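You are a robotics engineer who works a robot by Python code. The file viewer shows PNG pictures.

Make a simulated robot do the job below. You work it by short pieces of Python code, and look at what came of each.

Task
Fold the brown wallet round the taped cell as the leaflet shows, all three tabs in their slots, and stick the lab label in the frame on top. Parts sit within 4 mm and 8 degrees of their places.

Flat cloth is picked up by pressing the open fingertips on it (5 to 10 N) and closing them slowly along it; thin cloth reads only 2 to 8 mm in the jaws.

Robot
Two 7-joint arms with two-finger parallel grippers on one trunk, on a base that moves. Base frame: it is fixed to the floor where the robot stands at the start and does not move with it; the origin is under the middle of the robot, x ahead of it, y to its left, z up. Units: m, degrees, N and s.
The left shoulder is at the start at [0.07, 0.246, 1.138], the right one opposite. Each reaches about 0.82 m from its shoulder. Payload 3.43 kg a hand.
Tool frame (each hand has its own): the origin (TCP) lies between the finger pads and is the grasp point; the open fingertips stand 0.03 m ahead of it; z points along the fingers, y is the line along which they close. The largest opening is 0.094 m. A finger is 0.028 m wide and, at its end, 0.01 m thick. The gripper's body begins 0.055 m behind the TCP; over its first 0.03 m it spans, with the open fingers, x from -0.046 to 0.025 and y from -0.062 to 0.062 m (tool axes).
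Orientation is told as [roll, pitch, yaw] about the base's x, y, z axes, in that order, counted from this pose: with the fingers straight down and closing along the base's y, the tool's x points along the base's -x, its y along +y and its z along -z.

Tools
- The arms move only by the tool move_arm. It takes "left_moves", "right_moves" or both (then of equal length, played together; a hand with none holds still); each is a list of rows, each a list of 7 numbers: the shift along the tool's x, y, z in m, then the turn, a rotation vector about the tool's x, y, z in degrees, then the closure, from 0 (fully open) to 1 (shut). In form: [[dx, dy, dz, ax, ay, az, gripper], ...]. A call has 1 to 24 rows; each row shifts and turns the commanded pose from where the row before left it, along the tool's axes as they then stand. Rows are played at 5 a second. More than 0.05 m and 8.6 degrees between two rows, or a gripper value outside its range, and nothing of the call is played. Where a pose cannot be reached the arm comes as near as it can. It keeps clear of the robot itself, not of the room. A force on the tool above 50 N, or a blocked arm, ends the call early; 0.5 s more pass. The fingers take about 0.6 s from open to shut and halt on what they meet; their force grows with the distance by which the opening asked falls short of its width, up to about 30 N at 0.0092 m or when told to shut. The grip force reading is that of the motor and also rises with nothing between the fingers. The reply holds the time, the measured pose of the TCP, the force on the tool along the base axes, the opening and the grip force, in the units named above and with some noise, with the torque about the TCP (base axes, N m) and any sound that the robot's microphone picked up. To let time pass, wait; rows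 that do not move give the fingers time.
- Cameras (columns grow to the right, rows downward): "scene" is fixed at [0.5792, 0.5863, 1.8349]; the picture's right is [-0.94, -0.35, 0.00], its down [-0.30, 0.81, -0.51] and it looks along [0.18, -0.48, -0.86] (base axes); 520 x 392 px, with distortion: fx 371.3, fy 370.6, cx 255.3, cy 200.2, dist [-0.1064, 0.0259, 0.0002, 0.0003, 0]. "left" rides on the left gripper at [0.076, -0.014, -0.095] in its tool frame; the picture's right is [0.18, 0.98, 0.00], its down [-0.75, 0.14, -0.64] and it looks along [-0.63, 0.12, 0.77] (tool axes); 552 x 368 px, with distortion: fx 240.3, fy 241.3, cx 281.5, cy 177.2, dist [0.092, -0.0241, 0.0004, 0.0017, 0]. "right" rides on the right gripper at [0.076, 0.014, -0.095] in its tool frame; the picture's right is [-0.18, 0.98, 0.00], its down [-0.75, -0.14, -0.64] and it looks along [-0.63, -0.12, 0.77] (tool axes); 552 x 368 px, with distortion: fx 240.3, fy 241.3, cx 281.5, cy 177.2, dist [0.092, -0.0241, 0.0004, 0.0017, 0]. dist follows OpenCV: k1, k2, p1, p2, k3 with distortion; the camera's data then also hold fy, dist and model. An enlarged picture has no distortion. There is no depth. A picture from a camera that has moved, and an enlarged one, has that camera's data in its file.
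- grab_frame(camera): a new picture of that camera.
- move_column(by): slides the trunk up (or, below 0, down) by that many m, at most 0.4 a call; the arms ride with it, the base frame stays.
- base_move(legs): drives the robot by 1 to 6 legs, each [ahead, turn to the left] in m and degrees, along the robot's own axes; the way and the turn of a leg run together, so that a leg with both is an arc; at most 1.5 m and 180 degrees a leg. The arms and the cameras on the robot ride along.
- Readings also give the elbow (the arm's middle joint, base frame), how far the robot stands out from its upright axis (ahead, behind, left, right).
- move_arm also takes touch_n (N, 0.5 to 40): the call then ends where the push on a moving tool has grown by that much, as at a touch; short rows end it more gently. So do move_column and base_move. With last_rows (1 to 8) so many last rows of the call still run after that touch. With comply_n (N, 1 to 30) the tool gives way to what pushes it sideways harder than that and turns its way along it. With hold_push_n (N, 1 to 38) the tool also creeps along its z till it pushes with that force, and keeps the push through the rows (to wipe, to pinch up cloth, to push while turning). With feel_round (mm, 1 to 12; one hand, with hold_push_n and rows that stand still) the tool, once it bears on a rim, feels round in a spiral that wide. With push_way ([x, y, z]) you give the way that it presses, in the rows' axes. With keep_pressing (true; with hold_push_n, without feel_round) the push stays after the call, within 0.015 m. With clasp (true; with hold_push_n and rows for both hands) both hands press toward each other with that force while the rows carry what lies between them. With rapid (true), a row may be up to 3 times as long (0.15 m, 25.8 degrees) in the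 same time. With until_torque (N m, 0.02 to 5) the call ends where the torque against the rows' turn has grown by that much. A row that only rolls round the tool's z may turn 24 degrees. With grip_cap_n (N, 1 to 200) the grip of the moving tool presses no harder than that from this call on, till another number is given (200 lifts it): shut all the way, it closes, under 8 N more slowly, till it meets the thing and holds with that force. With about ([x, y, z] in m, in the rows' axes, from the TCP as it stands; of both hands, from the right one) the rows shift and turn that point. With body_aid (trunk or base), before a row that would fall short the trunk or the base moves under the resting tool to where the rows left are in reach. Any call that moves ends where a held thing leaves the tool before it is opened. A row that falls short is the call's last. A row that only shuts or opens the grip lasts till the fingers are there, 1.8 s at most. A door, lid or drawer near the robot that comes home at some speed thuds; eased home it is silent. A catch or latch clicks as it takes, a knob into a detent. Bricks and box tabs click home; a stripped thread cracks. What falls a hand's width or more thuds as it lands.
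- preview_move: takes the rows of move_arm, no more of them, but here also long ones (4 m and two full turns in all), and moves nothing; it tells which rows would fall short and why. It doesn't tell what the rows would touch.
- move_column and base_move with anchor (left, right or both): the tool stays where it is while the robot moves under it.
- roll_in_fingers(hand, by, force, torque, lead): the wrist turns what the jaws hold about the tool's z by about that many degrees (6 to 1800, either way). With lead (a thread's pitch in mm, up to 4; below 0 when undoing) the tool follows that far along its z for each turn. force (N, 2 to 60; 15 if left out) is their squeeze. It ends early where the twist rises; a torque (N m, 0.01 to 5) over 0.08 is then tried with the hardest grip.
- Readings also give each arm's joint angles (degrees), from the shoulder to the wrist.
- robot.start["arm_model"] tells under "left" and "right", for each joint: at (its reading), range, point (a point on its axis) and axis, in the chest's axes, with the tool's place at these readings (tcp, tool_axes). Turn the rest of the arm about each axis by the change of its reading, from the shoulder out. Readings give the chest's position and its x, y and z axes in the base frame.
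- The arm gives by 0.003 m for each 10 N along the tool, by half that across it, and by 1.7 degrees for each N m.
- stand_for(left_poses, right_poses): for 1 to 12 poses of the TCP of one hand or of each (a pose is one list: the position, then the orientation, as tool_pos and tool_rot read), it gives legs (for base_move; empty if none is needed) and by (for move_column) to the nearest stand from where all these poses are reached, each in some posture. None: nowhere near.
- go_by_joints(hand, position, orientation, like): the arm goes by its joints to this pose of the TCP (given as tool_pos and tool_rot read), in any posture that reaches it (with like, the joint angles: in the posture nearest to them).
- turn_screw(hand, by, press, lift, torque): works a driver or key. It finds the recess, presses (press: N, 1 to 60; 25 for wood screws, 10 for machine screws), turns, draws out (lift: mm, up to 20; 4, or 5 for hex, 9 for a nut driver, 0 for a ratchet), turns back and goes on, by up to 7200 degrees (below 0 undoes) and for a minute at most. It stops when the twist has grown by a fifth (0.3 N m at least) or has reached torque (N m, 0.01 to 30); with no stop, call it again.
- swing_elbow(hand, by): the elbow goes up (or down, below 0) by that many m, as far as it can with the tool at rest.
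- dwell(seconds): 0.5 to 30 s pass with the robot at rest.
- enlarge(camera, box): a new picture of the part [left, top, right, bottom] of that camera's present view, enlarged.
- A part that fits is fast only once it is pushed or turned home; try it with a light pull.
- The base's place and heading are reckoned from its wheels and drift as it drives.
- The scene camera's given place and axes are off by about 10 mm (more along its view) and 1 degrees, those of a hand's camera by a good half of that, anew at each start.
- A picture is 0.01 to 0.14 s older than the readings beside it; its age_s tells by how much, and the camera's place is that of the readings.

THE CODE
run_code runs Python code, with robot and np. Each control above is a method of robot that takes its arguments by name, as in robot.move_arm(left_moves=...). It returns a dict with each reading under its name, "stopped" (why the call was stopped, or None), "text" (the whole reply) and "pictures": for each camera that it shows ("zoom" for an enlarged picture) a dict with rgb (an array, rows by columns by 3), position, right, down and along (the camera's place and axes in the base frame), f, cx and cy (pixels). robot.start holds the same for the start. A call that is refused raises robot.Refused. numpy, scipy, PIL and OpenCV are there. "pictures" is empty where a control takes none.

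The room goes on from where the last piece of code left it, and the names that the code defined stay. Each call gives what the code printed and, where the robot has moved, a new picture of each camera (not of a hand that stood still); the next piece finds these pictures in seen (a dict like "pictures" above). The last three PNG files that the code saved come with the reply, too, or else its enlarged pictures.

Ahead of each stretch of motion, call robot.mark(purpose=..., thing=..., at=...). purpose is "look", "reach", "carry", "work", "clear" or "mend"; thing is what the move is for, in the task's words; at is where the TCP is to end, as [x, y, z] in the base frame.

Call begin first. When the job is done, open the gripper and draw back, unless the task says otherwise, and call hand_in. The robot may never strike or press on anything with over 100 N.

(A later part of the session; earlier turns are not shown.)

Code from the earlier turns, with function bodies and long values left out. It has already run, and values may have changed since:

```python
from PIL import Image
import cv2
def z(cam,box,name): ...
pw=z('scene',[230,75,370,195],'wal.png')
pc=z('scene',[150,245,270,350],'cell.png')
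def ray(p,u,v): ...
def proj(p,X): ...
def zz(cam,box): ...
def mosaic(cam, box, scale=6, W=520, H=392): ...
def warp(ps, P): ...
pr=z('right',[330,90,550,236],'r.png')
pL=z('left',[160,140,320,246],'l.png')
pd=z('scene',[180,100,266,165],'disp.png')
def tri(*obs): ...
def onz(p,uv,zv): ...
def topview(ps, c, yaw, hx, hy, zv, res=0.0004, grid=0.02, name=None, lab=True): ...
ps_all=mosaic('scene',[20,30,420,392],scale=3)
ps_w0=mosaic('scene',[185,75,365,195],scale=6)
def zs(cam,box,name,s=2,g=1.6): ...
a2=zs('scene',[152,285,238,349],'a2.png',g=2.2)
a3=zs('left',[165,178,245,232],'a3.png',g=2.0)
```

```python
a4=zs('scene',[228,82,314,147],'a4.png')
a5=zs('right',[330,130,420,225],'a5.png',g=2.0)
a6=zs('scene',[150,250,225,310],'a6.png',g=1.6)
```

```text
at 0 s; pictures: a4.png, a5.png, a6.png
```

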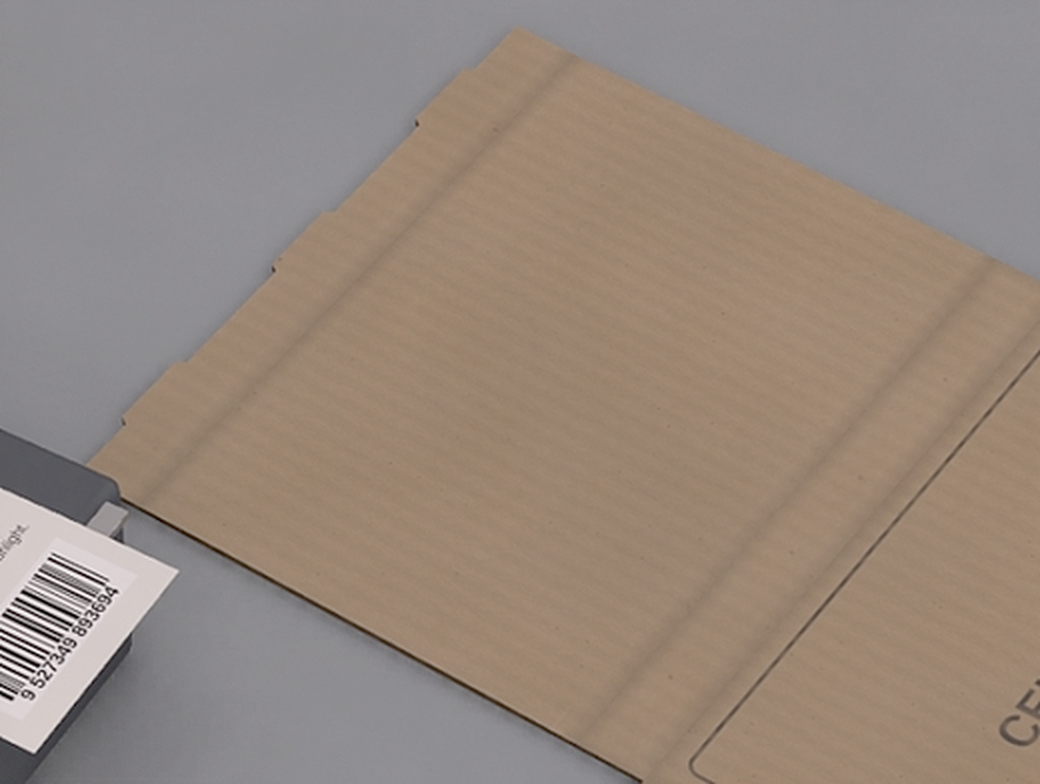

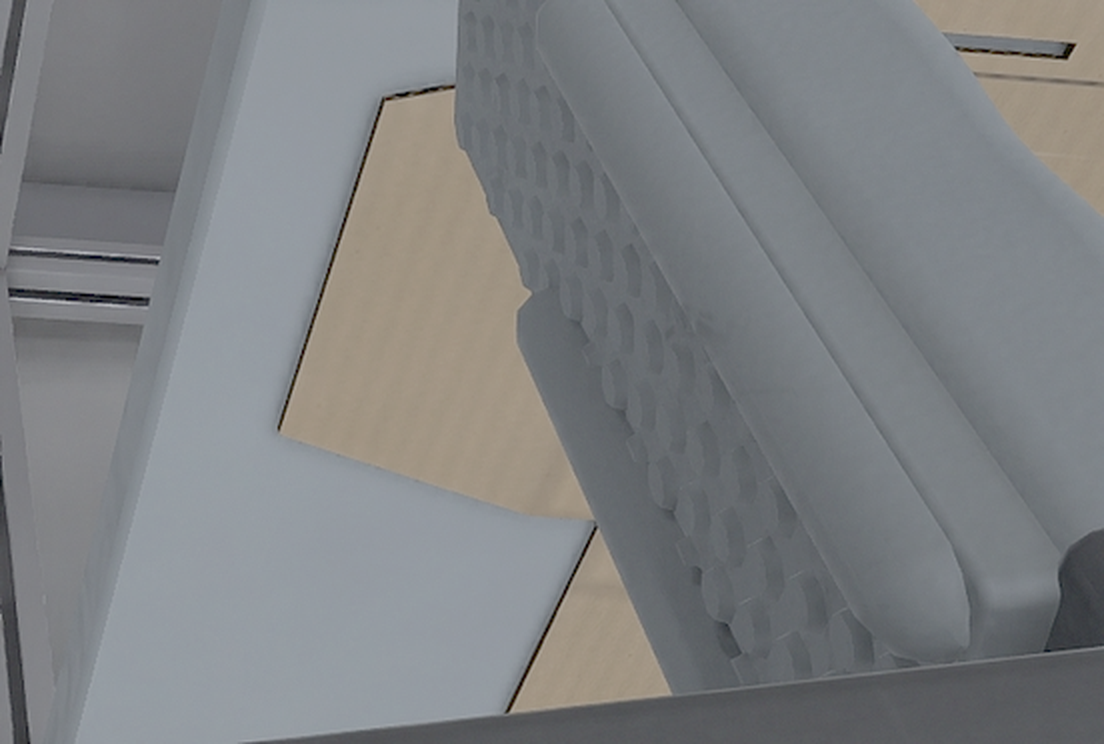

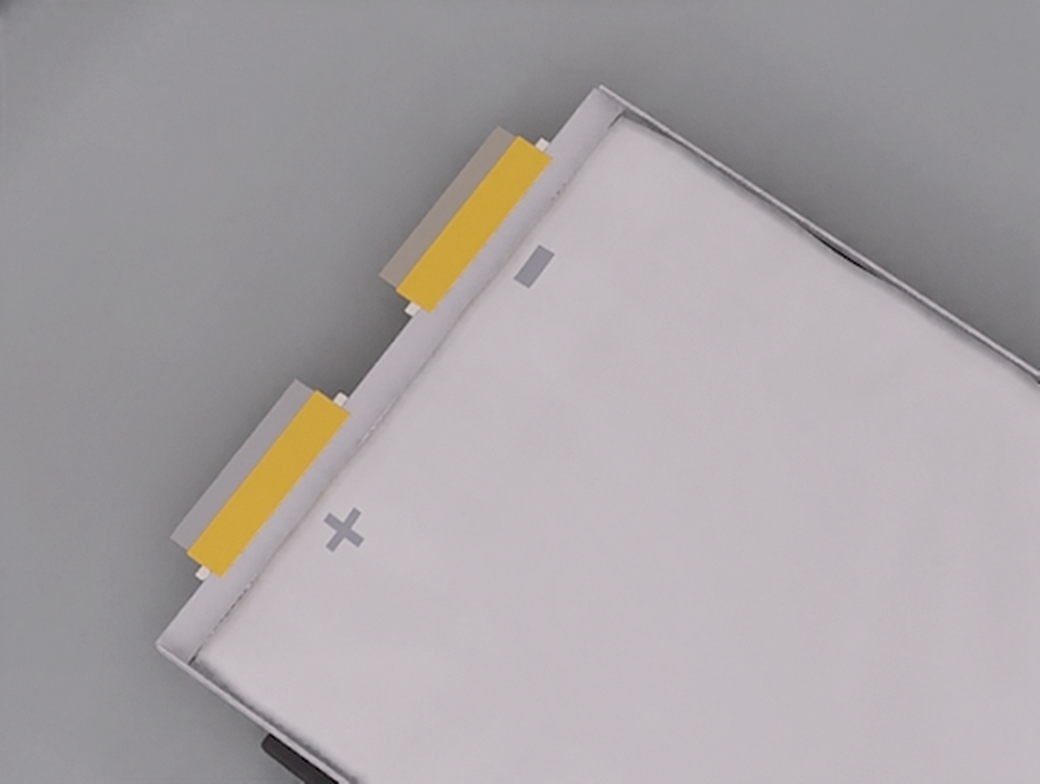

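```python
a7=zs('scene',[205,268,275,322],'a7.png',g=1.6)
def para(rays):
    R=np.array(rays);A=np.stack([R[1],-R[2],R[3]],1); s=np.linalg.solve(A,R[0])
    return np.array([R[0],R[1]*s[0],R[2]*s[1],R[3]*s[2]])
C=para([ray(a2,843,718),ray(a2,103,183),ray(a6,599,86),ray(pc,424,188)])
cam=pc['position']
for z0 in (0.84,0.85,0.86):
    k=(z0-cam[2])/C[0,2];X=cam+k*C
    print(X,np.linalg.norm(X[1]-X[0]),np.linalg.norm(X[3]-X[0]),(X[1]-X[0])@(X[3]-X[0]))
print(onz(a2,(692,662),0.812),onz(a2,(200,274),0.812),onz(a2,(680,607),0.815))
print(tri((a2,(692,660)),(a3,(886,390))))
# label
C=para([ray(pd,303,270),ray(pd,134,189),ray(pd,209,101),ray(pd,376,179)])
for z0 in (0.88,0.9):
    k=(z0-cam[2])/C[0,2];X=cam+k*C
    print(X,np.linalg.norm(X[1]-X[0]),np.linalg.norm(X[3]-X[0]))
b0=onz(pd,(243,350),0.812);print(b0)
for zv in (0.88,0.89,0.9,0.91):print(onz(pd,(232,270),zv))
a8=zs('scene',[186,106,256,160],'a8.png',g=2.2)
```

```text
[[0.7143 0.4675 0.84  ]
 [0.9198 0.4195 0.8403]
 [0.8855 0.2721 0.8412]
 [0.68   0.3201 0.8409]] 0.21105804240191328 0.15130951607420953 1.9389837805549993e-05
[[0.7129 0.4687 0.85  ]
 [0.9164 0.4212 0.8503]
 [0.8824 0.2753 0.8512]
 [0.6789 0.3228 0.8509]] 0.20893664284012908 0.14978866457080003 1.900201206143698e-05
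[[0.7116 0.4699 0.86  ]
 [0.913  0.4228 0.8603]
 [0.8793 0.2784 0.8612]
 [0.6779 0.3255 0.8609]] 0.206815243278345 0.1482678130673906 1.8618104144826708e-05
[0.7545 0.465  0.812 ] [0.898  0.4259 0.812 ] [0.7613 0.4555 0.815 ]
(array([0.7548, 0.4689, 0.8108]), array([0.0044, 0.0044]))
[[ 0.9275 -0.1163  0.88  ]
 [ 1.0367 -0.132   0.8873]
 [ 1.02   -0.2017  0.895 ]
 [ 0.9108 -0.186   0.8877]] 0.11054448822879322 0.07208054123604449
[[ 0.9202 -0.1016  0.9   ]
 [ 1.0271 -0.1169  0.9072]
 [ 1.0108 -0.1852  0.9147]
 [ 0.9039 -0.1698  0.9075]] 0.10822917797161889 0.07057084302186412
[ 0.9625 -0.0992  0.812 ]
[ 0.9646 -0.1026  0.88  ]
[ 0.9605 -0.0954  0.89  ]
[ 0.9565 -0.0882  0.9   ]
[ 0.9524 -0.081   0.91  ]
at 0 s; pictures: a7.png, a8.png
```

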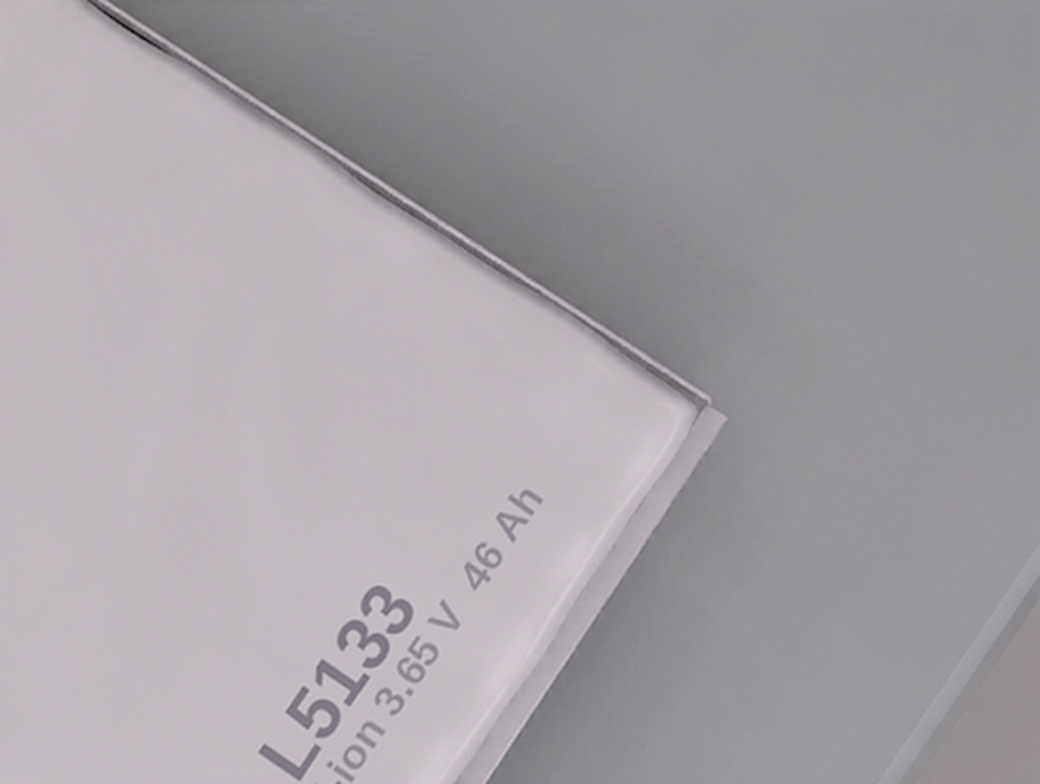

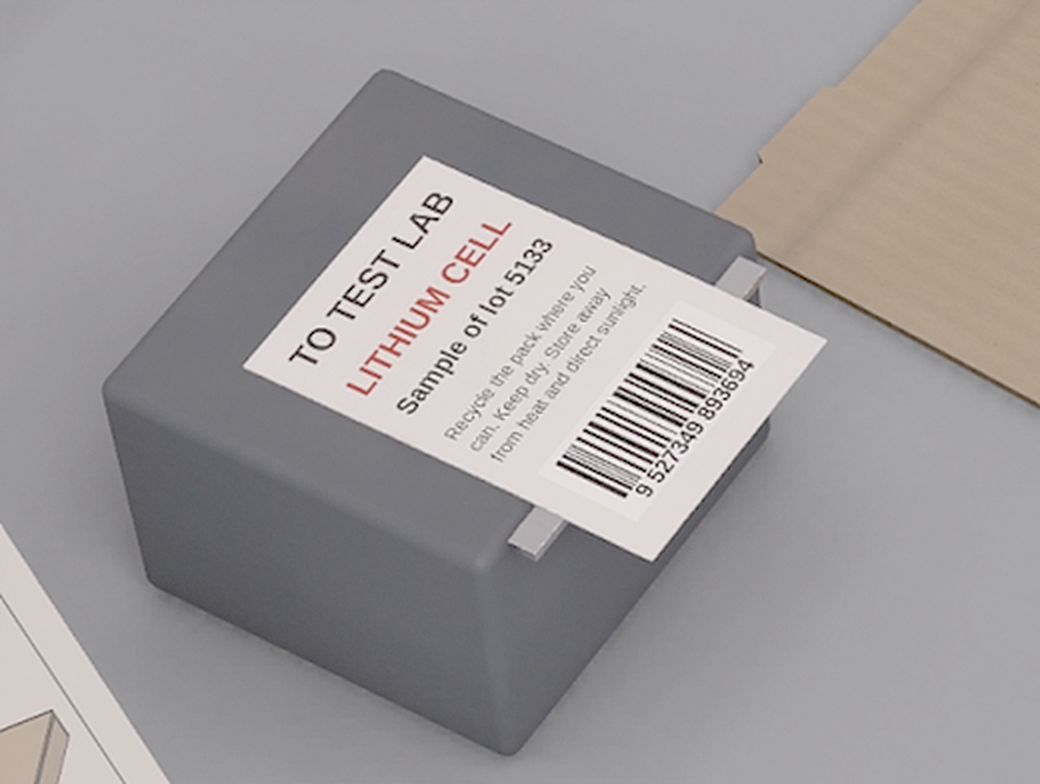

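```python
from scipy.spatial.transform import Rotation as Rot, Slerp
from scipy.optimize import least_squares
R0=np.diag([-1.,1,-1])
def rpy2R(r): return Rot.from_euler('xyz',r,degrees=True).as_matrix()@R0
def R2rpy(R): return Rot.from_matrix(R@R0.T).as_euler('xyz',degrees=True)
def Rz(d): return Rot.from_euler('z',d,degrees=True).as_matrix()
def Rax(ax,d): ax=np.array(ax,float);return Rot.from_rotvec(ax/np.linalg.norm(ax)*np.radians(d)).as_matrix()
def side(yaw,pitch,yup=1):
    zt=Rz(yaw)@np.array([np.cos(np.radians(pitch)),0,-np.sin(np.radians(pitch))])
    yt=yup*Rz(yaw)@np.array([np.sin(np.radians(pitch)),0,np.cos(np.radians(pitch))])
    return np.stack([np.cross(yt,zt),yt,zt],1)
AM=robot.start['arm_model']
def fk(h,q):
    m=AM[h];R=np.eye(3);t=np.zeros(3);pts=[]
    for i in range(7):
        p=np.array(m['point'][i]);Ri=Rax(m['axis'][i],q[i]-m['at'][i])
        pts.append(R@p+t)
        t=R@(p-Ri@p)+t;R=R@Ri
    return R@np.array(m['tcp'])+t,R@np.array(m['tool_axes']).T,pts
def ik(h,P,R,base,cz=1.138,q0=None):
    B=Rz(base[2]);p=B.T@(np.array(P)-[base[0],base[1],cz]);Rr=B.T@R
    m=AM[h];lo,hi=np.array(m['range']).T;q0=np.array(m['at'] if q0 is None else q0,float)
    def f(q):
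        a,b,_=fk(h,q);return np.r_[(a-p)*1000,Rot.from_matrix(b@Rr.T).as_rotvec()*200,(q-q0)*0.01]
    s=least_squares(f,np.clip(q0,lo+1,hi-1),bounds=(lo,hi),max_nfev=60)
    el=B@fk(h,s.x)[2][3]+[base[0],base[1],cz]
    return s.x.round(0),round(np.linalg.norm(s.fun[:6]),1),el.round(3)
def pose(P,R): return list(map(float,P))+list(map(float,R2rpy(R)))
def sf(**k):
    try:
        r=robot.stand_for(**k);print(r['text'])
    except robot.Refused as e: print('ref',e)
for yu in (1,-1):
    print('yup',yu)
    sf(left_poses=[pose((0.81,0.415,0.87),side(-103,12,yu))])
    sf(left_poses=[pose((0.625,-0.302,0.86),side(-15,18,yu))])
    sf(left_poses=[pose((0.81,0.415,0.87),side(-103,12,yu)),pose((0.625,-0.302,0.86),side(-15,18,yu))])
    sf(right_poses=[pose((0.73,0.387,0.87),side(-13,10,yu))])
    sf(right_poses=[pose((0.646,-0.39,0.86),side(75,15,yu))])
    sf(right_poses=[pose((0.73,0.387,0.87),side(-13,10,yu)),pose((0.646,-0.39,0.86),side(75,15,yu))])
zs('scene',[300,160,520,392],'b1.png');zs('scene',[0,230,200,392],'b2.png');b3=zs('left',[270,150,552,368],'b3.png')
```

```text
yup 1
legs: [[0.0, 31.0], [0.4373, 0.0], [0.0, -31.0]]
by: 0.0
legs: [[0.0, -45.0], [0.2121, 0.0], [0.0, 45.0]]
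by: 0.0
legs: [[0.0, 14.0], [0.3092, 0.0], [0.0, -44.0]]
by: -0.2
legs: [[0.0, 68.2], [0.4039, 0.0], [0.0, -68.2]]
by: 0.0
legs: [[0.0, -45.0], [0.2121, 0.0], [0.0, 45.0]]
by: 0.0
legs: [[0.0, 26.6], [0.3354, 0.0], [0.0, -11.6]]
by: -0.2
yup -1
legs: [[0.0, 31.0], [0.4373, 0.0], [0.0, -31.0]]
by: 0.0
legs: [[0.0, -45.0], [0.2121, 0.0], [0.0, 45.0]]
by: 0.0
legs: [[0.0, 14.0], [0.3092, 0.0], [0.0, -44.0]]
by: -0.2
legs: [[0.0, 68.2], [0.4039, 0.0], [0.0, -68.2]]
by: 0.0
legs: [[0.0, -45.0], [0.2121, 0.0], [0.0, 45.0]]
by: 0.0
legs: [[0.0, 26.6], [0.3354, 0.0], [0.0, -11.6]]
by: -0.2
at 0 s; pictures: scene, b1.png, b2.png, b3.png
```

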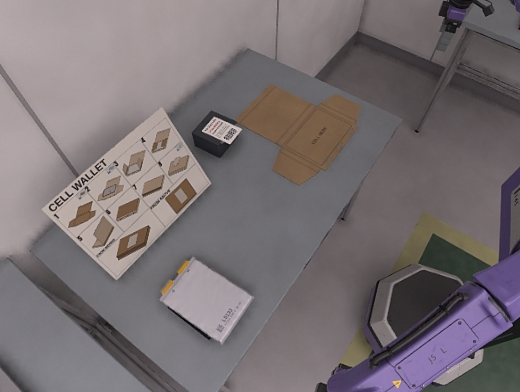

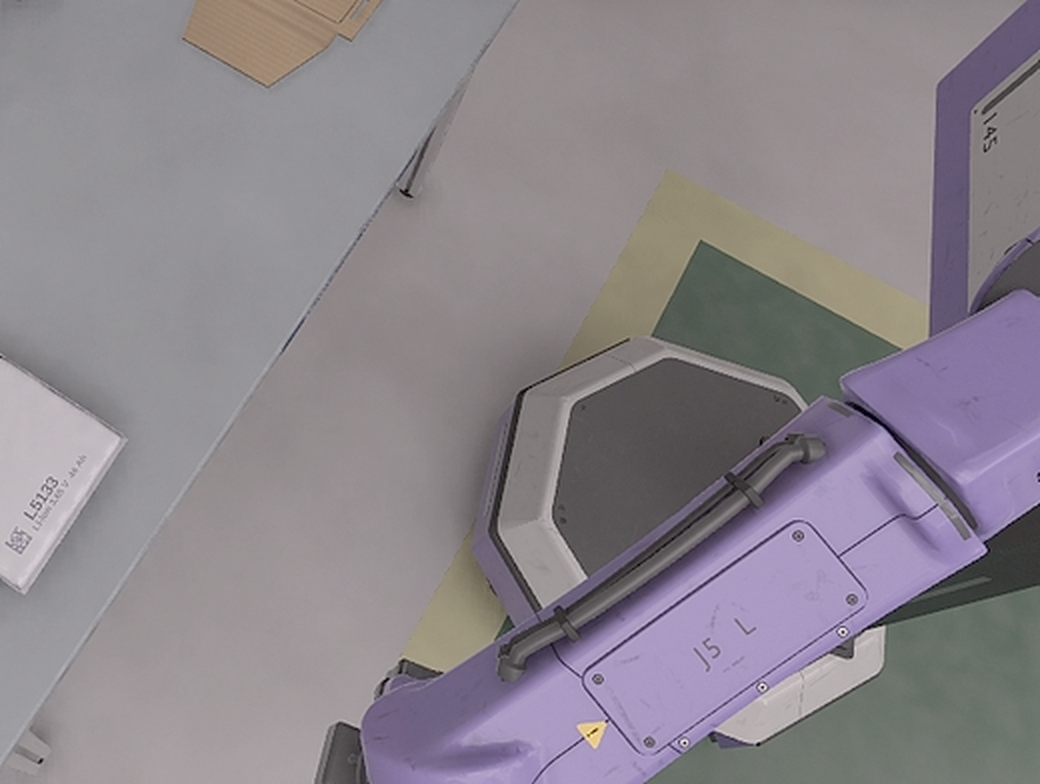

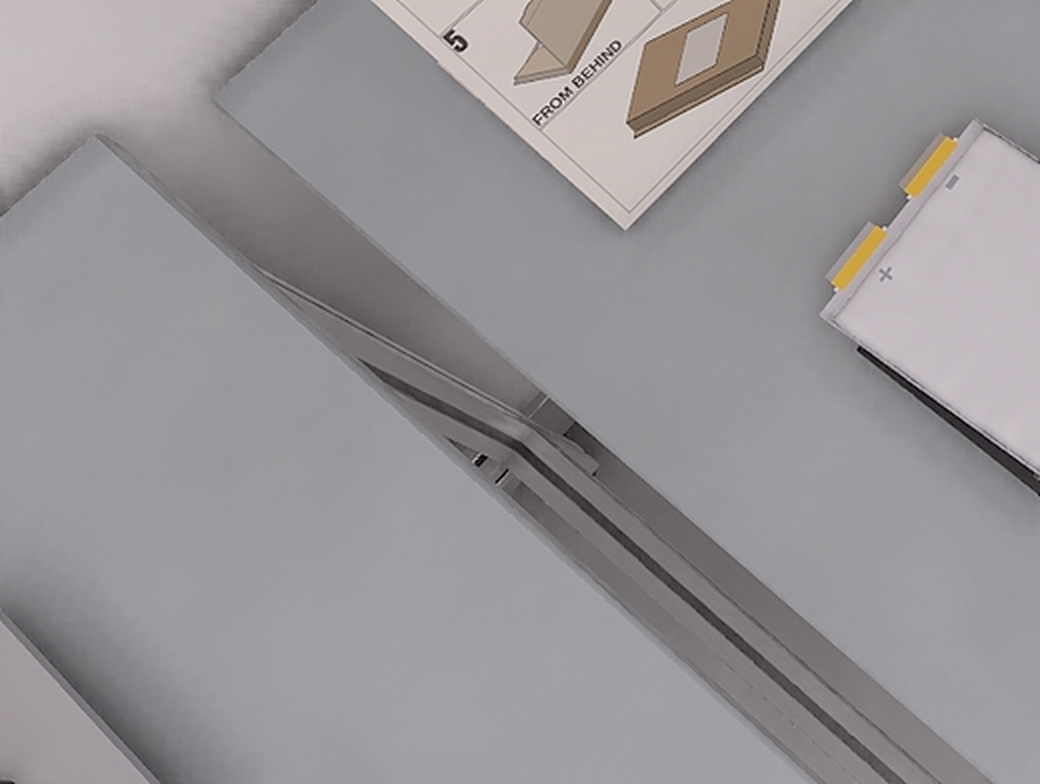

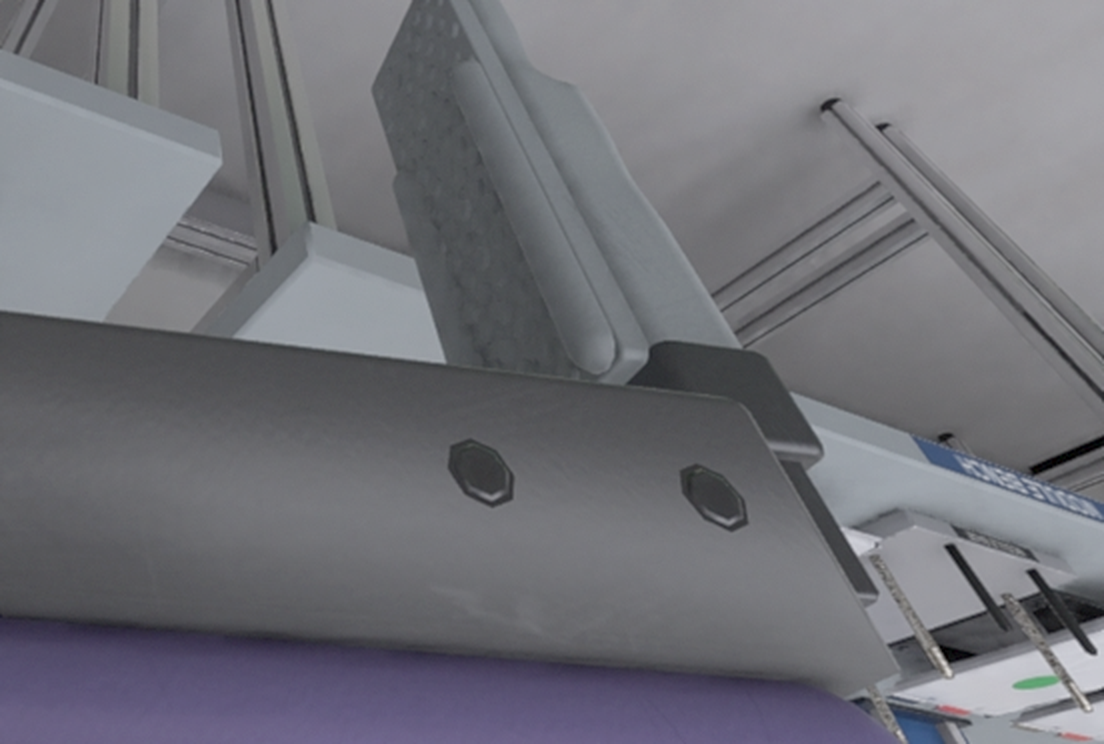

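```python
b1=zs('scene',[300,160,520,392],'/tmp/b1.png');b2=zs('scene',[0,230,200,392],'/tmp/b2.png')
print('foot',onz(b1,(405,193),0),onz(b1,(35,760),0))
for zv in (0.9,1.0,1.1): print('chest',onz(b1,(937,88),zv),onz(b1,(930,335),zv))
for zv in (0.15,0.25): print('base',[onz(b1,u,zv) for u in [(505,405),(475,540),(632,338),(755,747)]])
ZT=0.812
O=np.array([0.59,-0.293,ZT]);WY=-15
def Wp(a,b,h=0): return O+Rz(WY)@np.array([a,b,h])
def chain(h,poses,base,cz,q=None,n=6):
    q=AM[h]['at'] if q is None else q
    B=Rz(base[2]);p,R,_=fk(h,q);p=B@p+[base[0],base[1],cz];R=B@R
    for P1,R1 in poses:
        sl=Slerp([0,1],Rot.from_matrix([R,R1]));mx=0
        for t in np.linspace(0,1,n+1)[1:]:
            q,e,el=ik(h,p+(np.array(P1)-p)*t,sl(t).as_matrix(),base,cz,q);mx=max(mx,e)
        p,R=np.array(P1),R1
        print('  ',h,q,e,mx,el)
    return q
for base,cz in [((0.2,0.06,35),1.08),((0.0,0.0,72),1.1),((0.24,0.11,25),1.08),((0.1,0.05,50),1.08)]:
    print(base);q=chain('right',[((0.60,0.417,0.9),side(-13,12)),((0.74,0.385,0.87),side(-13,10))],base,cz)
S2=Wp(-0.36,0.03);S2=(S2[0],S2[1],-15);print(S2)
q=chain('right',[(Wp(0.08,-0.08,0.05),side(75,15)),(Wp(0.08,-0.12,0.06),side(75,50)),(Wp(0.08,-0.18,0.03),side(75,88)),(Wp(0.08,-0.06,0.06),side(75,88)),(Wp(0.28,-0.08,0.03),side(75,88))],S2,1.08,q)
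q=chain('left',[(Wp(0.08,0.18,0.03),side(75,92)),(Wp(0.08,0.06,0.06),side(75,92)),(Wp(0.28,0.08,0.03),side(75,92)),((0.905,-0.15,0.885),side(-10,0,-1)),(Wp(0.02,0,0.05),side(-15,12,-1))],S2,1.08)
```

```text
foot [ 0.455  -0.4885  0.    ] [0.7303 0.5617 0.    ]
chest [ 0.0645 -0.2488  0.9   ] [0.0665 0.0177 0.9   ]
chest [ 0.1196 -0.1595  1.    ] [0.1214 0.0785 1.    ]
chest [ 0.1746 -0.0701  1.1   ] [0.1762 0.1394 1.1   ]
base [array([ 0.2437, -0.1048,  0.15  ]), array([0.246 , 0.1012, 0.15  ]), array([ 0.0819, -0.2758,  0.15  ]), array([-0.1435,  0.2302,  0.15  ])]
base [array([ 0.2636, -0.0638,  0.25  ]), array([0.2658, 0.13  , 0.25  ]), array([ 0.1114, -0.2247,  0.25  ]), array([-0.1006,  0.2513,  0.25  ])]
(0.2, 0.06, 35)
   right [ 88. -23.  65.  59. -35. 164. -41.] 5.0 74.2 [0.528 0.158 1.058]
   right [ 78.  -8.  74.  56. -38. 139. -30.] 0.0 0 [0.585 0.11  1.011]
(0.0, 0.0, 72)
   right [114.   7.   6.  79.  55.  99.  23.] 0.0 0 [0.372 0.241 1.191]
   right [103.  20.   1.  62.  50.  85.  24.] 0.0 0 [0.432 0.219 1.135]
(0.24, 0.11, 25)
   right [ 91. -23.  68.  76. -35. 164. -37.] 32.1 90.6 [0.581 0.15  1.072]
   right [ 79. -13.  71.  64. -42. 147. -33.] 0.0 20.1 [0.61  0.115 1.016]
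(0.1, 0.05, 50)
   right [116. -23.  19.  72.  60. 106.  15.] 0.0 57.0 [0.4   0.214 1.169]
   right [106. -11.  10.  64.  54.  93.  19.] 0.0 0 [0.469 0.197 1.131]
(np.float64(0.25003127388901103), np.float64(-0.1708473689744205), -15)
   right [ 125.   -0.   -8.  110. -127.  100.   75.] 0.0 0 [ 0.498 -0.495  1.223]
   right [ 141.  -23.  -17.  118. -123.   83.   95.] 0.0 0 [ 0.467 -0.375  1.271]
   right [ 147.  -23.   -6.  118. -148.   43.  139.] 0.0 0 [ 0.446 -0.364  1.289]
   right [ 154.  -23.   13.  113. -164.   45.  169.] 2.9 2.9 [ 0.42  -0.348  1.306]
   right [ 113.  -23.  -19.   54. -164.   74.  155.] 13.8 15.8 [ 0.532 -0.394  1.158]
   left [149. -23.   4. 116.  46. -41.  -4.] 0.0 0 [ 0.507 -0.104  1.293]
   left [152. -23.  21. 106.  28. -46.  29.] 0.0 0 [ 0.492 -0.108  1.298]
   left [109. -18.   4.  43.  26. -77.  38.] 0.0 0 [ 0.617 -0.11   1.143]
   left [111.  22.  29. 106. -33.  95.  27.] 0.0 0 [0.661 0.075 1.155]
   left [110. -16.  50. 123. -18. 139.   7.] 0.0 0 [ 0.608 -0.118  1.153]
at 0 s; pictures: b1.png, b2.png
```

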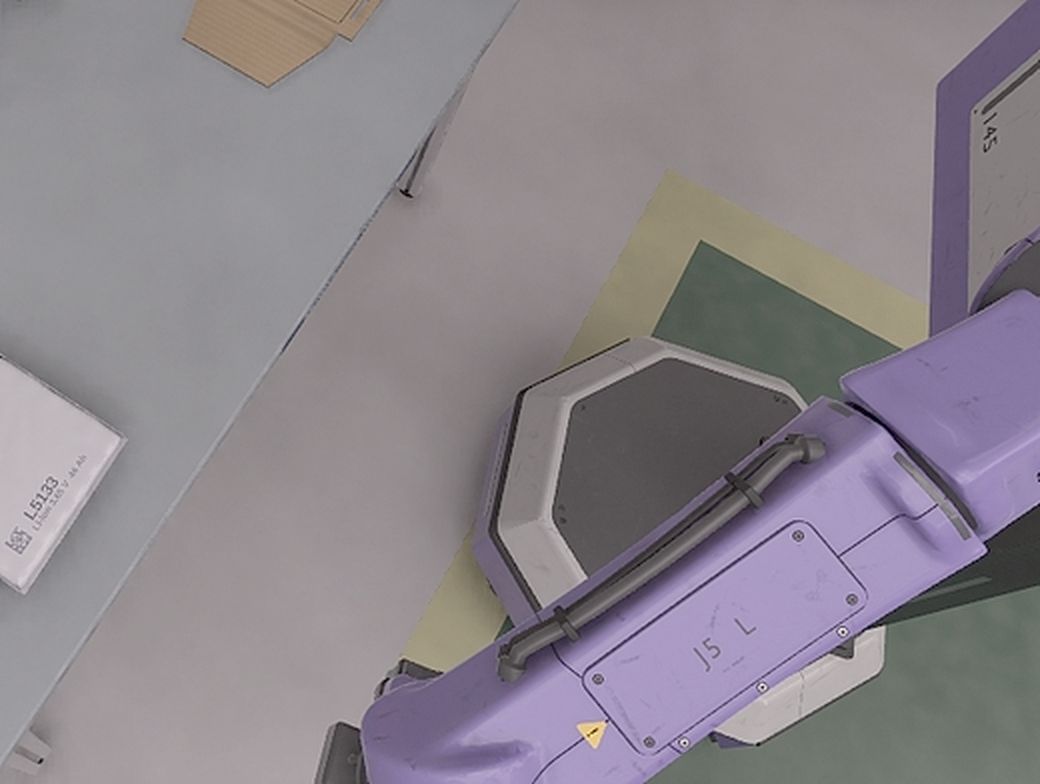

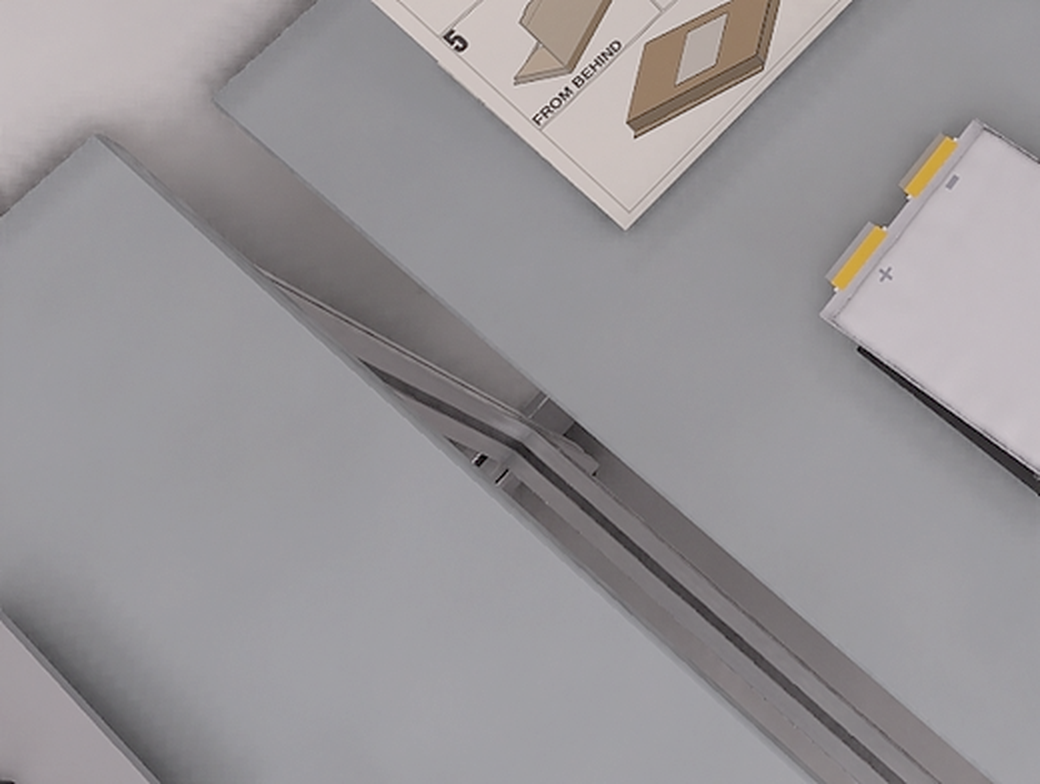

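```python
def iks(h,P,R,base,cz,q3s=(-70,-45,-20,10)):
    B=Rz(base[2]);p=B.T@(np.array(P)-[base[0],base[1],cz]);Rr=B.T@R
    m=AM[h]
    for q3 in q3s:
        out=[]
        for s6 in (-1,1):
            lo=np.array([-66,-60,2,-400,-179 if s6<0 else 0,-400]);hi=np.array([200,147,160,400,0 if s6<0 else 179,400])
            def f(x):
                q=np.r_[x[:2],q3,x[2:]];a,b,_=fk(h,q);return np.r_[(a-p)*1000,(b-Rr).ravel()*150]
            for j5 in (0,120,-120):
                s=least_squares(f,[120,10,80,j5,80*s6,0],bounds=(lo,hi),max_nfev=50)
                if s.cost<1:break
            x=s.x;q=np.r_[x[:2],q3,x[2:]];q[4]=(q[4]+180)%360-180;q[6]=(q[6]+180)%360-180
            out.append((q.round(0).astype(int),round(np.sqrt(2*s.cost))))
        print('   ',out[0][0],out[1][0][4:],out[0][1],out[1][1],(B@fk(h,q)[2][3]+[base[0],base[1],cz]).round(2))
for base in [(0,0,72),(0.15,0.05,45)]:
    print('pick',base);iks('right',(0.72,0.39,0.87),side(-13,10),base,1.1)
for yw in (-70,-40,-10,20,50):
    print('carry',yw);iks('right',np.array((0.45,-0.3,0.98))+Rz(yw)@[0.19,0,0],side(yw,12),(0,0,0),1.1,(-70,-30))
print('place');iks('right',Wp(0.08,-0.08,0.05),side(75,15),S2,1.1)
print('flap');iks('right',Wp(0.08,-0.18,0.03),side(75,88),S2,1.1)
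```

```text
pick (0, 0, 72)
    [  80  -19  -70   65   -5  -46 -141] [151  46  15] 0 0 [0.28 0.27 1.04]
    [  93  -11  -45   65  -37  -54 -123] [115  54  29] 0 0 [0.31 0.28 1.1 ]
    [ 102    3  -20   65  -62  -70 -110] [79 70 31] 0 0 [0.37 0.26 1.13]
    [ 104   23   10   65  -85  -93 -104] [40 93 20] 0 0 [0.44 0.21 1.14]
pick (0.15, 0.05, 45)
    [  79  -57  -70   61    0  -64 -135] [145  64  10] 0 0 [0.34 0.21 1.06]
    [  93  -52  -45   61  -18  -69 -125] [124  69  17] 0 0 [0.36 0.22 1.09]
    [ 102  -42  -20   61  -38  -78 -114] [98 78 22] 0 0 [0.4  0.21 1.12]
    [ 104  -24   10   61  -61  -98 -102] [59 98 18] 0 0 [0.47 0.2  1.13]
carry -70
    [  96  -52  -70  113  -16  -11 -154] [158  11  21] 0 0 [ 0.27 -0.04  1.11]
    [129 -30 -30 113 -77 -39 -99] [82 39 61] 0 0 [ 0.29 -0.11  1.24]
carry -40
    [  96  -52  -70  113 -164  -24   -6] [  4  24 162] 0 0 [ 0.27 -0.04  1.11]
    [ 129  -30  -30  113 -131  -39  -60] [29 39 99] 0 0 [ 0.29 -0.11  1.24]
carry -10
    [  96  -52  -70  113 -165  -57    5] [-15  57 154] 0 0 [ 0.27 -0.04  1.11]
    [ 129  -31  -30  113 -163  -58  -32] [-14  58 117] 0 0 [ 0.29 -0.11  1.24]
carry 20
    [  96  -52  -70  113 -159  -93   14] [-34  93 139] 0 0 [ 0.27 -0.03  1.11]
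    [ 129  -31  -30  113 -178  -84  -17] [-46  84 114] 0 0 [ 0.29 -0.11  1.24]
carry 50
    [  96  -53  -70  113 -145 -134   30] [-64 134 110] 0 0 [ 0.27 -0.03  1.11]
    [ 129  -32  -30  113  175 -113   -8] [-79 113  98] 0 0 [ 0.28 -0.11  1.24]
place
    [  82  -56  -70  110 -127 -179   38] [-125  179   40] 48 48 [ 0.49 -0.26  1.07]
    [ 101  -41  -45  107 -148 -179   23] [-146  179   25] 6 6 [ 0.52 -0.32  1.12]
    [ 117  -18  -20  108  142 -123  -33] [-124  123   61] 0 0 [ 0.53 -0.41  1.2 ]
    [121  28  10 108  79 -70 -49] [-140   70   93] 0 0 [ 0.45 -0.62  1.21]
flap
    [ 97 -60 -70 111 123 -99 -21] [-118   99   98] 27 27 [ 0.48 -0.24  1.11]
    [119 -60 -45 116 110 -82 -27] [-117   82  106] 5 5 [ 0.46 -0.23  1.16]
    [138 -44 -20 117  87 -60 -30] [-125   60  118] 0 0 [ 0.46 -0.28  1.24]
    [143  10  10 117 -17 -33  33] [ 146   33 -164] 0 0 [ 0.43 -0.52  1.31]
at 0 s; pictures: none, as the robot has not moved
```

```python
ST={'r':robot.start}
def upd(r,show=True):
    ST['r']=r
    if show:
        print('t',r.get('clock'),'stopped',r.get('stopped'),'base',r.get('robot x, y, heading'),'chest z',r['chest position'][2])
        for h in ('left','right'):
            print(' ',h,np.array(r[h+'_tool_pos']),np.array(r[h+'_tool_rot']),'F',np.array(r[h+'_contact_force']),'T',np.array(r[h+'_torque']),'w',r[h+'_gripper_width'],r[h+'_grasp_force'],'q',np.round(r[h+'_joint angles']))
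        for l in r['text'].split('\n'):
            if not any(l.startswith(k) for k in ('left_','right_','clock','trunk','robot x','stands','chest')): print('  >',l)
    return r
def cur(h): r=ST['r'];return np.array(r[h+'_tool_pos'],float),rpy2R(r[h+'_tool_rot'])
def fl(v): return [float(x) for x in v]
robot.mark(purpose='reach',thing='taped cell',at=[0.60,0.417,0.94])
r=upd(robot.base_move(legs=[[0,72]]))
print(r['text'])
```

```text
t 3.7 stopped None base [-0.0022, -0.0018, 75.9] chest z 1.138
  left [-0.4003  0.5645  1.0599] [ 0.1  0.  76.1] F [0.8 0.4 0.2] T [0.02 0.01 0.01] w 0.094 0.1 q [145.   2. -47.  90.  47. -78. -31.]
  right [0.6802 0.2174 1.1042] [-0.1  0.  76.1] F [-1.   0.4 -0.7] T [ 0.   -0.01  0.01] w 0.0938 0.0 q [153.  11. -56.  86.  42. -84. -37.]
clock: 3.7
left_tool_pos: [-0.4003, 0.5645, 1.0599]
left_tool_rot: [0.1, 0.0, 76.1]
left_contact_force: [0.8, 0.4, 0.2]
left_torque: [0.02, 0.01, 0.01]
left_gripper_width: 0.094
left_grasp_force: 0.1
left_joint angles: [145.1, 2.5, -46.7, 89.5, 47.4, -77.6, -31.0]
left_elbow: [-0.2129, 0.3102, 1.3629]
right_tool_pos: [0.6802, 0.2174, 1.1042]
right_tool_rot: [-0.1, 0.0, 76.1]
right_contact_force: [-1.0, 0.4, -0.7]
right_torque: [0.0, -0.01, 0.01]
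right_gripper_width: 0.0938
right_grasp_force: 0.0
right_joint angles: [152.9, 11.1, -56.4, 85.9, 41.7, -83.8, -37.3]
right_elbow: [0.3682, 0.1269, 1.38]
trunk travel left (down, up): [-0.718, 0.122]
robot x, y, heading: [-0.0022, -0.0018, 75.9]
stands out: [0.51, 0.272, 0.586, 0.67]
chest position: [0.0017, 0.0014, 1.138]
chest axes: [[0.2402, 0.9707, -0.0001], [-0.9707, 0.2402, 0.0004], [0.0005, 0.0, 1.0]]
at 4 s; pictures: scene, right, left
```

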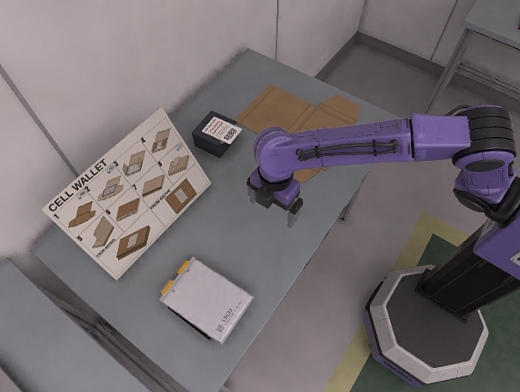

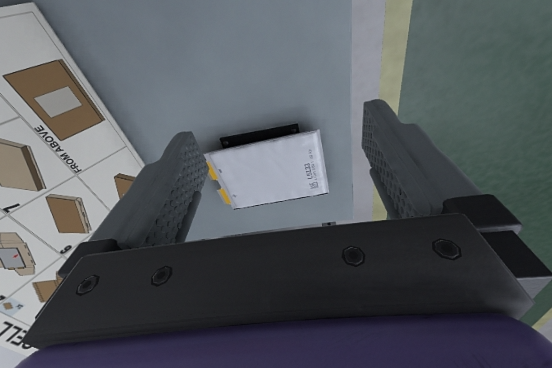

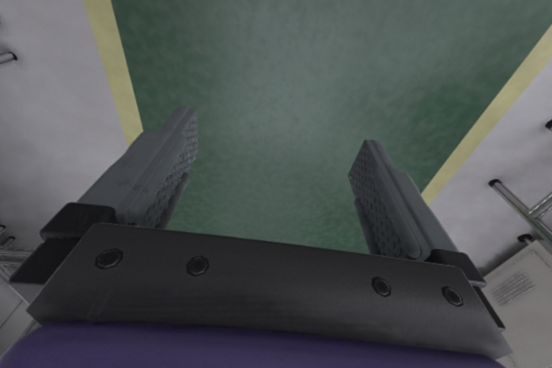

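```python
c1=zs('right',[195,112,345,217],'c1.png',g=2.2)
c2=zs('scene',[240,160,320,232],'c2.png',g=2.2)
c3=zs('right',[340,85,552,300],'c3.png',g=2.0)
c1pose=cur('right')
```

```text
at 4 s; pictures: c1.png, c2.png, c3.png
```

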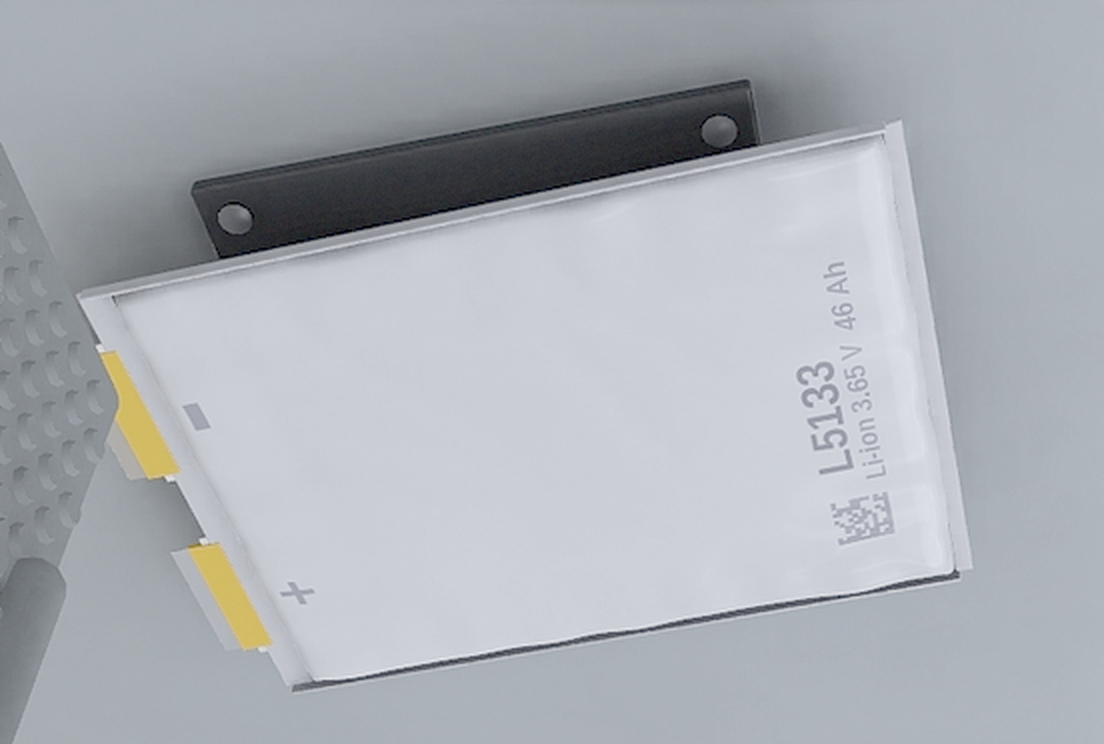

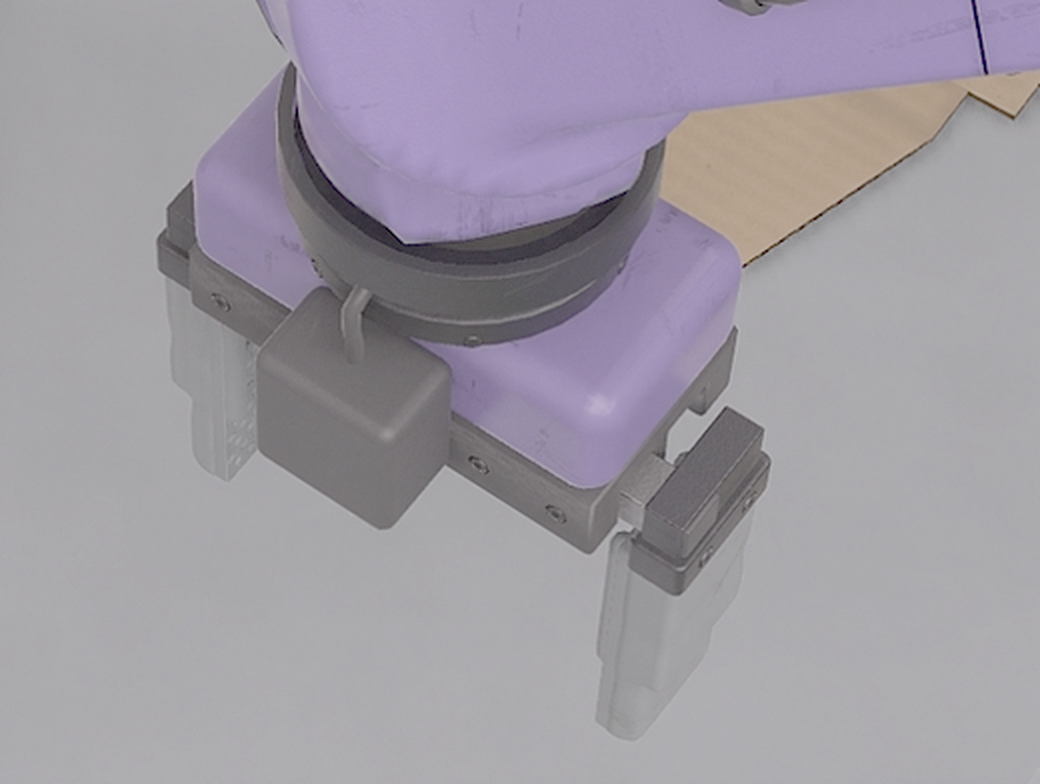

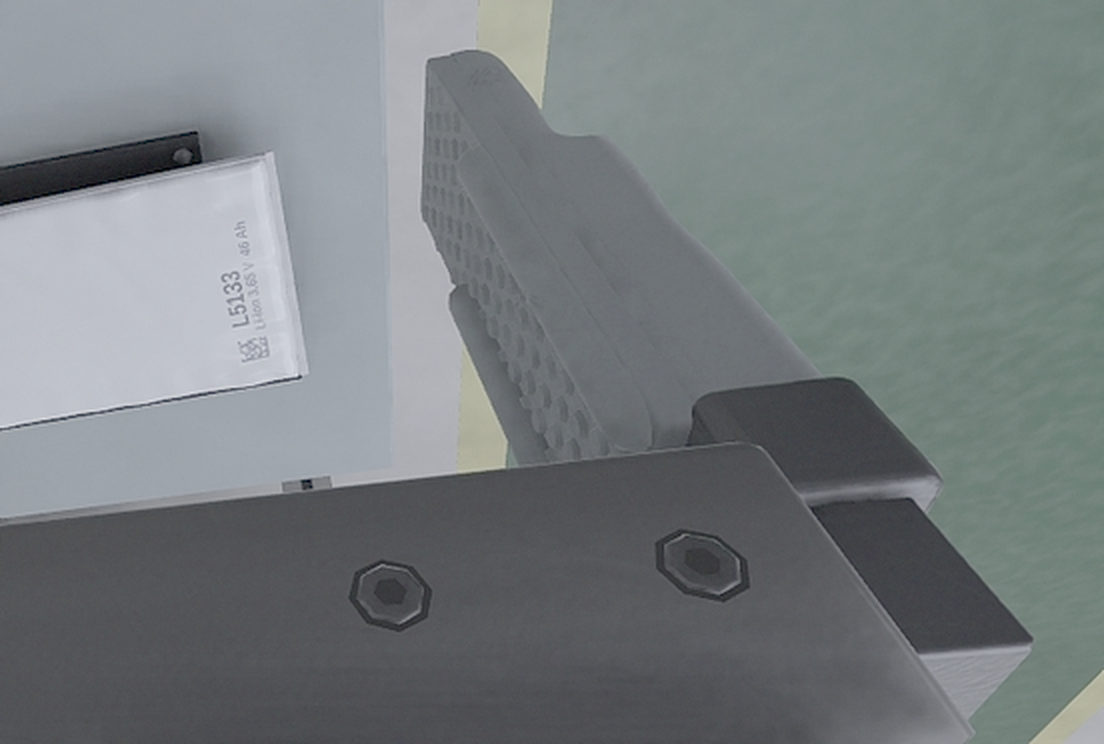

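```python
for n,o in dict(NL=[(a2,(843,718)),(c1,(972,568))],NR=[(a7,(727,418)),(c1,(902,121))],plus=[(a6,(343,529)),(c1,(297,593))],minus=[(a6,(534,266)),(c1,(196,416))],qr=[(a2,(822,517)),(c1,(864,519))]).items():
    print(n,tri(*o))
print('qr L,R',tri((a3,(600,451)),(c1,(864,519))))
for zv in (0.80,0.81,0.82): print(onz(c1,(750,80),zv),onz(c1,(193,183),zv),onz(a2,(692,664),zv),onz(a2,(200,276),zv))
def totool(p,ps):
    q=dict(p);P,R=ps
    q['position']=R.T@(p['position']-P)
    for k in ('right','down','along'): q[k]=R.T@p[k]
    return q
def onpl(p,uv,ax,val):
    d=ray(p,*uv);return p['position']+d*(val-p['position'][ax])/d[ax]
t3=totool(c3,c1pose);t2=totool(c2,c1pose)
print('tip',[onpl(t3,u,2,0.03) for u in [(428,60),(421,218),(480,52)]],[onpl(t3,u,1,0.047) for u in [(428,60),(421,218),(465,150),(455,287),(640,445)]])
print('side',[onpl(t3,u,0,0.011) for u in [(555,133),(600,137),(670,220),(820,378)]])
print('body',[onpl(t3,u,0,0.025) for u in [(765,445),(975,730)]],[onpl(t3,u,1,0.062) for u in [(850,380),(940,485),(1032,640)]])
print('scene tips',[onpl(t2,u,2,0.03) for u in [(229,480),(597,718)]],'body',[onpl(t2,u,2,-0.055) for u in [(192,305),(592,552)]])
```

```text
NL (array([0.7034, 0.4711, 0.869 ]), array([0.0069, 0.0069]))
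NR (array([0.6727, 0.3313, 0.8789]), array([0.0031, 0.0031]))
plus (array([0.8701, 0.3953, 0.8792]), array([0.0117, 0.0117]))
minus (array([0.8573, 0.3317, 0.8834]), array([0.0109, 0.0109]))
qr (array([0.7223, 0.4365, 0.8759]), array([0.0071, 0.0071]))
qr L,R (array([0.7162, 0.4445, 0.8639]), array([0.0019, 0.0019]))
[0.7064 0.3486 0.8   ] [0.8532 0.3147 0.8   ] [0.7564 0.4639 0.8   ] [0.9016 0.4245 0.8   ]
[0.705  0.3436 0.81  ] [0.848  0.3105 0.81  ] [0.7547 0.4651 0.81  ] [0.8985 0.426  0.81  ]
[0.7035 0.3386 0.82  ] [0.8429 0.3063 0.82  ] [0.753  0.4663 0.82  ] [0.8953 0.4276 0.82  ]
tip [array([0.0149, 0.0483, 0.03  ]), array([-0.0142,  0.0479,  0.03  ]), array([0.0147, 0.0561, 0.03  ])] [array([0.0173, 0.047 , 0.0251]), array([-0.0118,  0.047 ,  0.0266]), array([0.0129, 0.047 , 0.0057]), array([-0.0111,  0.047 ,  0.0065]), array([ 0.0124,  0.047 , -0.0461])]
side [array([0.011 , 0.0601, 0.0094]), array([0.011 , 0.0648, 0.0066]), array([ 0.011 ,  0.0646, -0.0134]), array([ 0.011 ,  0.0655, -0.0399])]
body [array([ 0.025 ,  0.048 , -0.0574]), array([ 0.025 ,  0.0478, -0.0765])] [array([ 0.0179,  0.062 , -0.0465]), array([ 0.0174,  0.062 , -0.0569]), array([ 0.0141,  0.062 , -0.067 ])]
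scene tips [array([ 0.0278, -0.0646,  0.03  ]), array([0.0235, 0.0326, 0.03  ])] body [array([ 0.0165, -0.0655, -0.055 ]), array([ 0.0134,  0.0301, -0.055 ])]
at 4 s; pictures: none, as the robot has not moved
```

```python
f1=zs('right',[150,90,430,235],'f1.png',s=2.5,g=1.3)
f2=zs('left',[140,95,420,240],'f2.png',s=2.5,g=1.3)
f3=zs('right',[0,0,200,200],'f3.png',s=2.5,g=1.3)
lpose1=cur('left')
```

```text
at 4 s; pictures: f1.png, f2.png, f3.png
```

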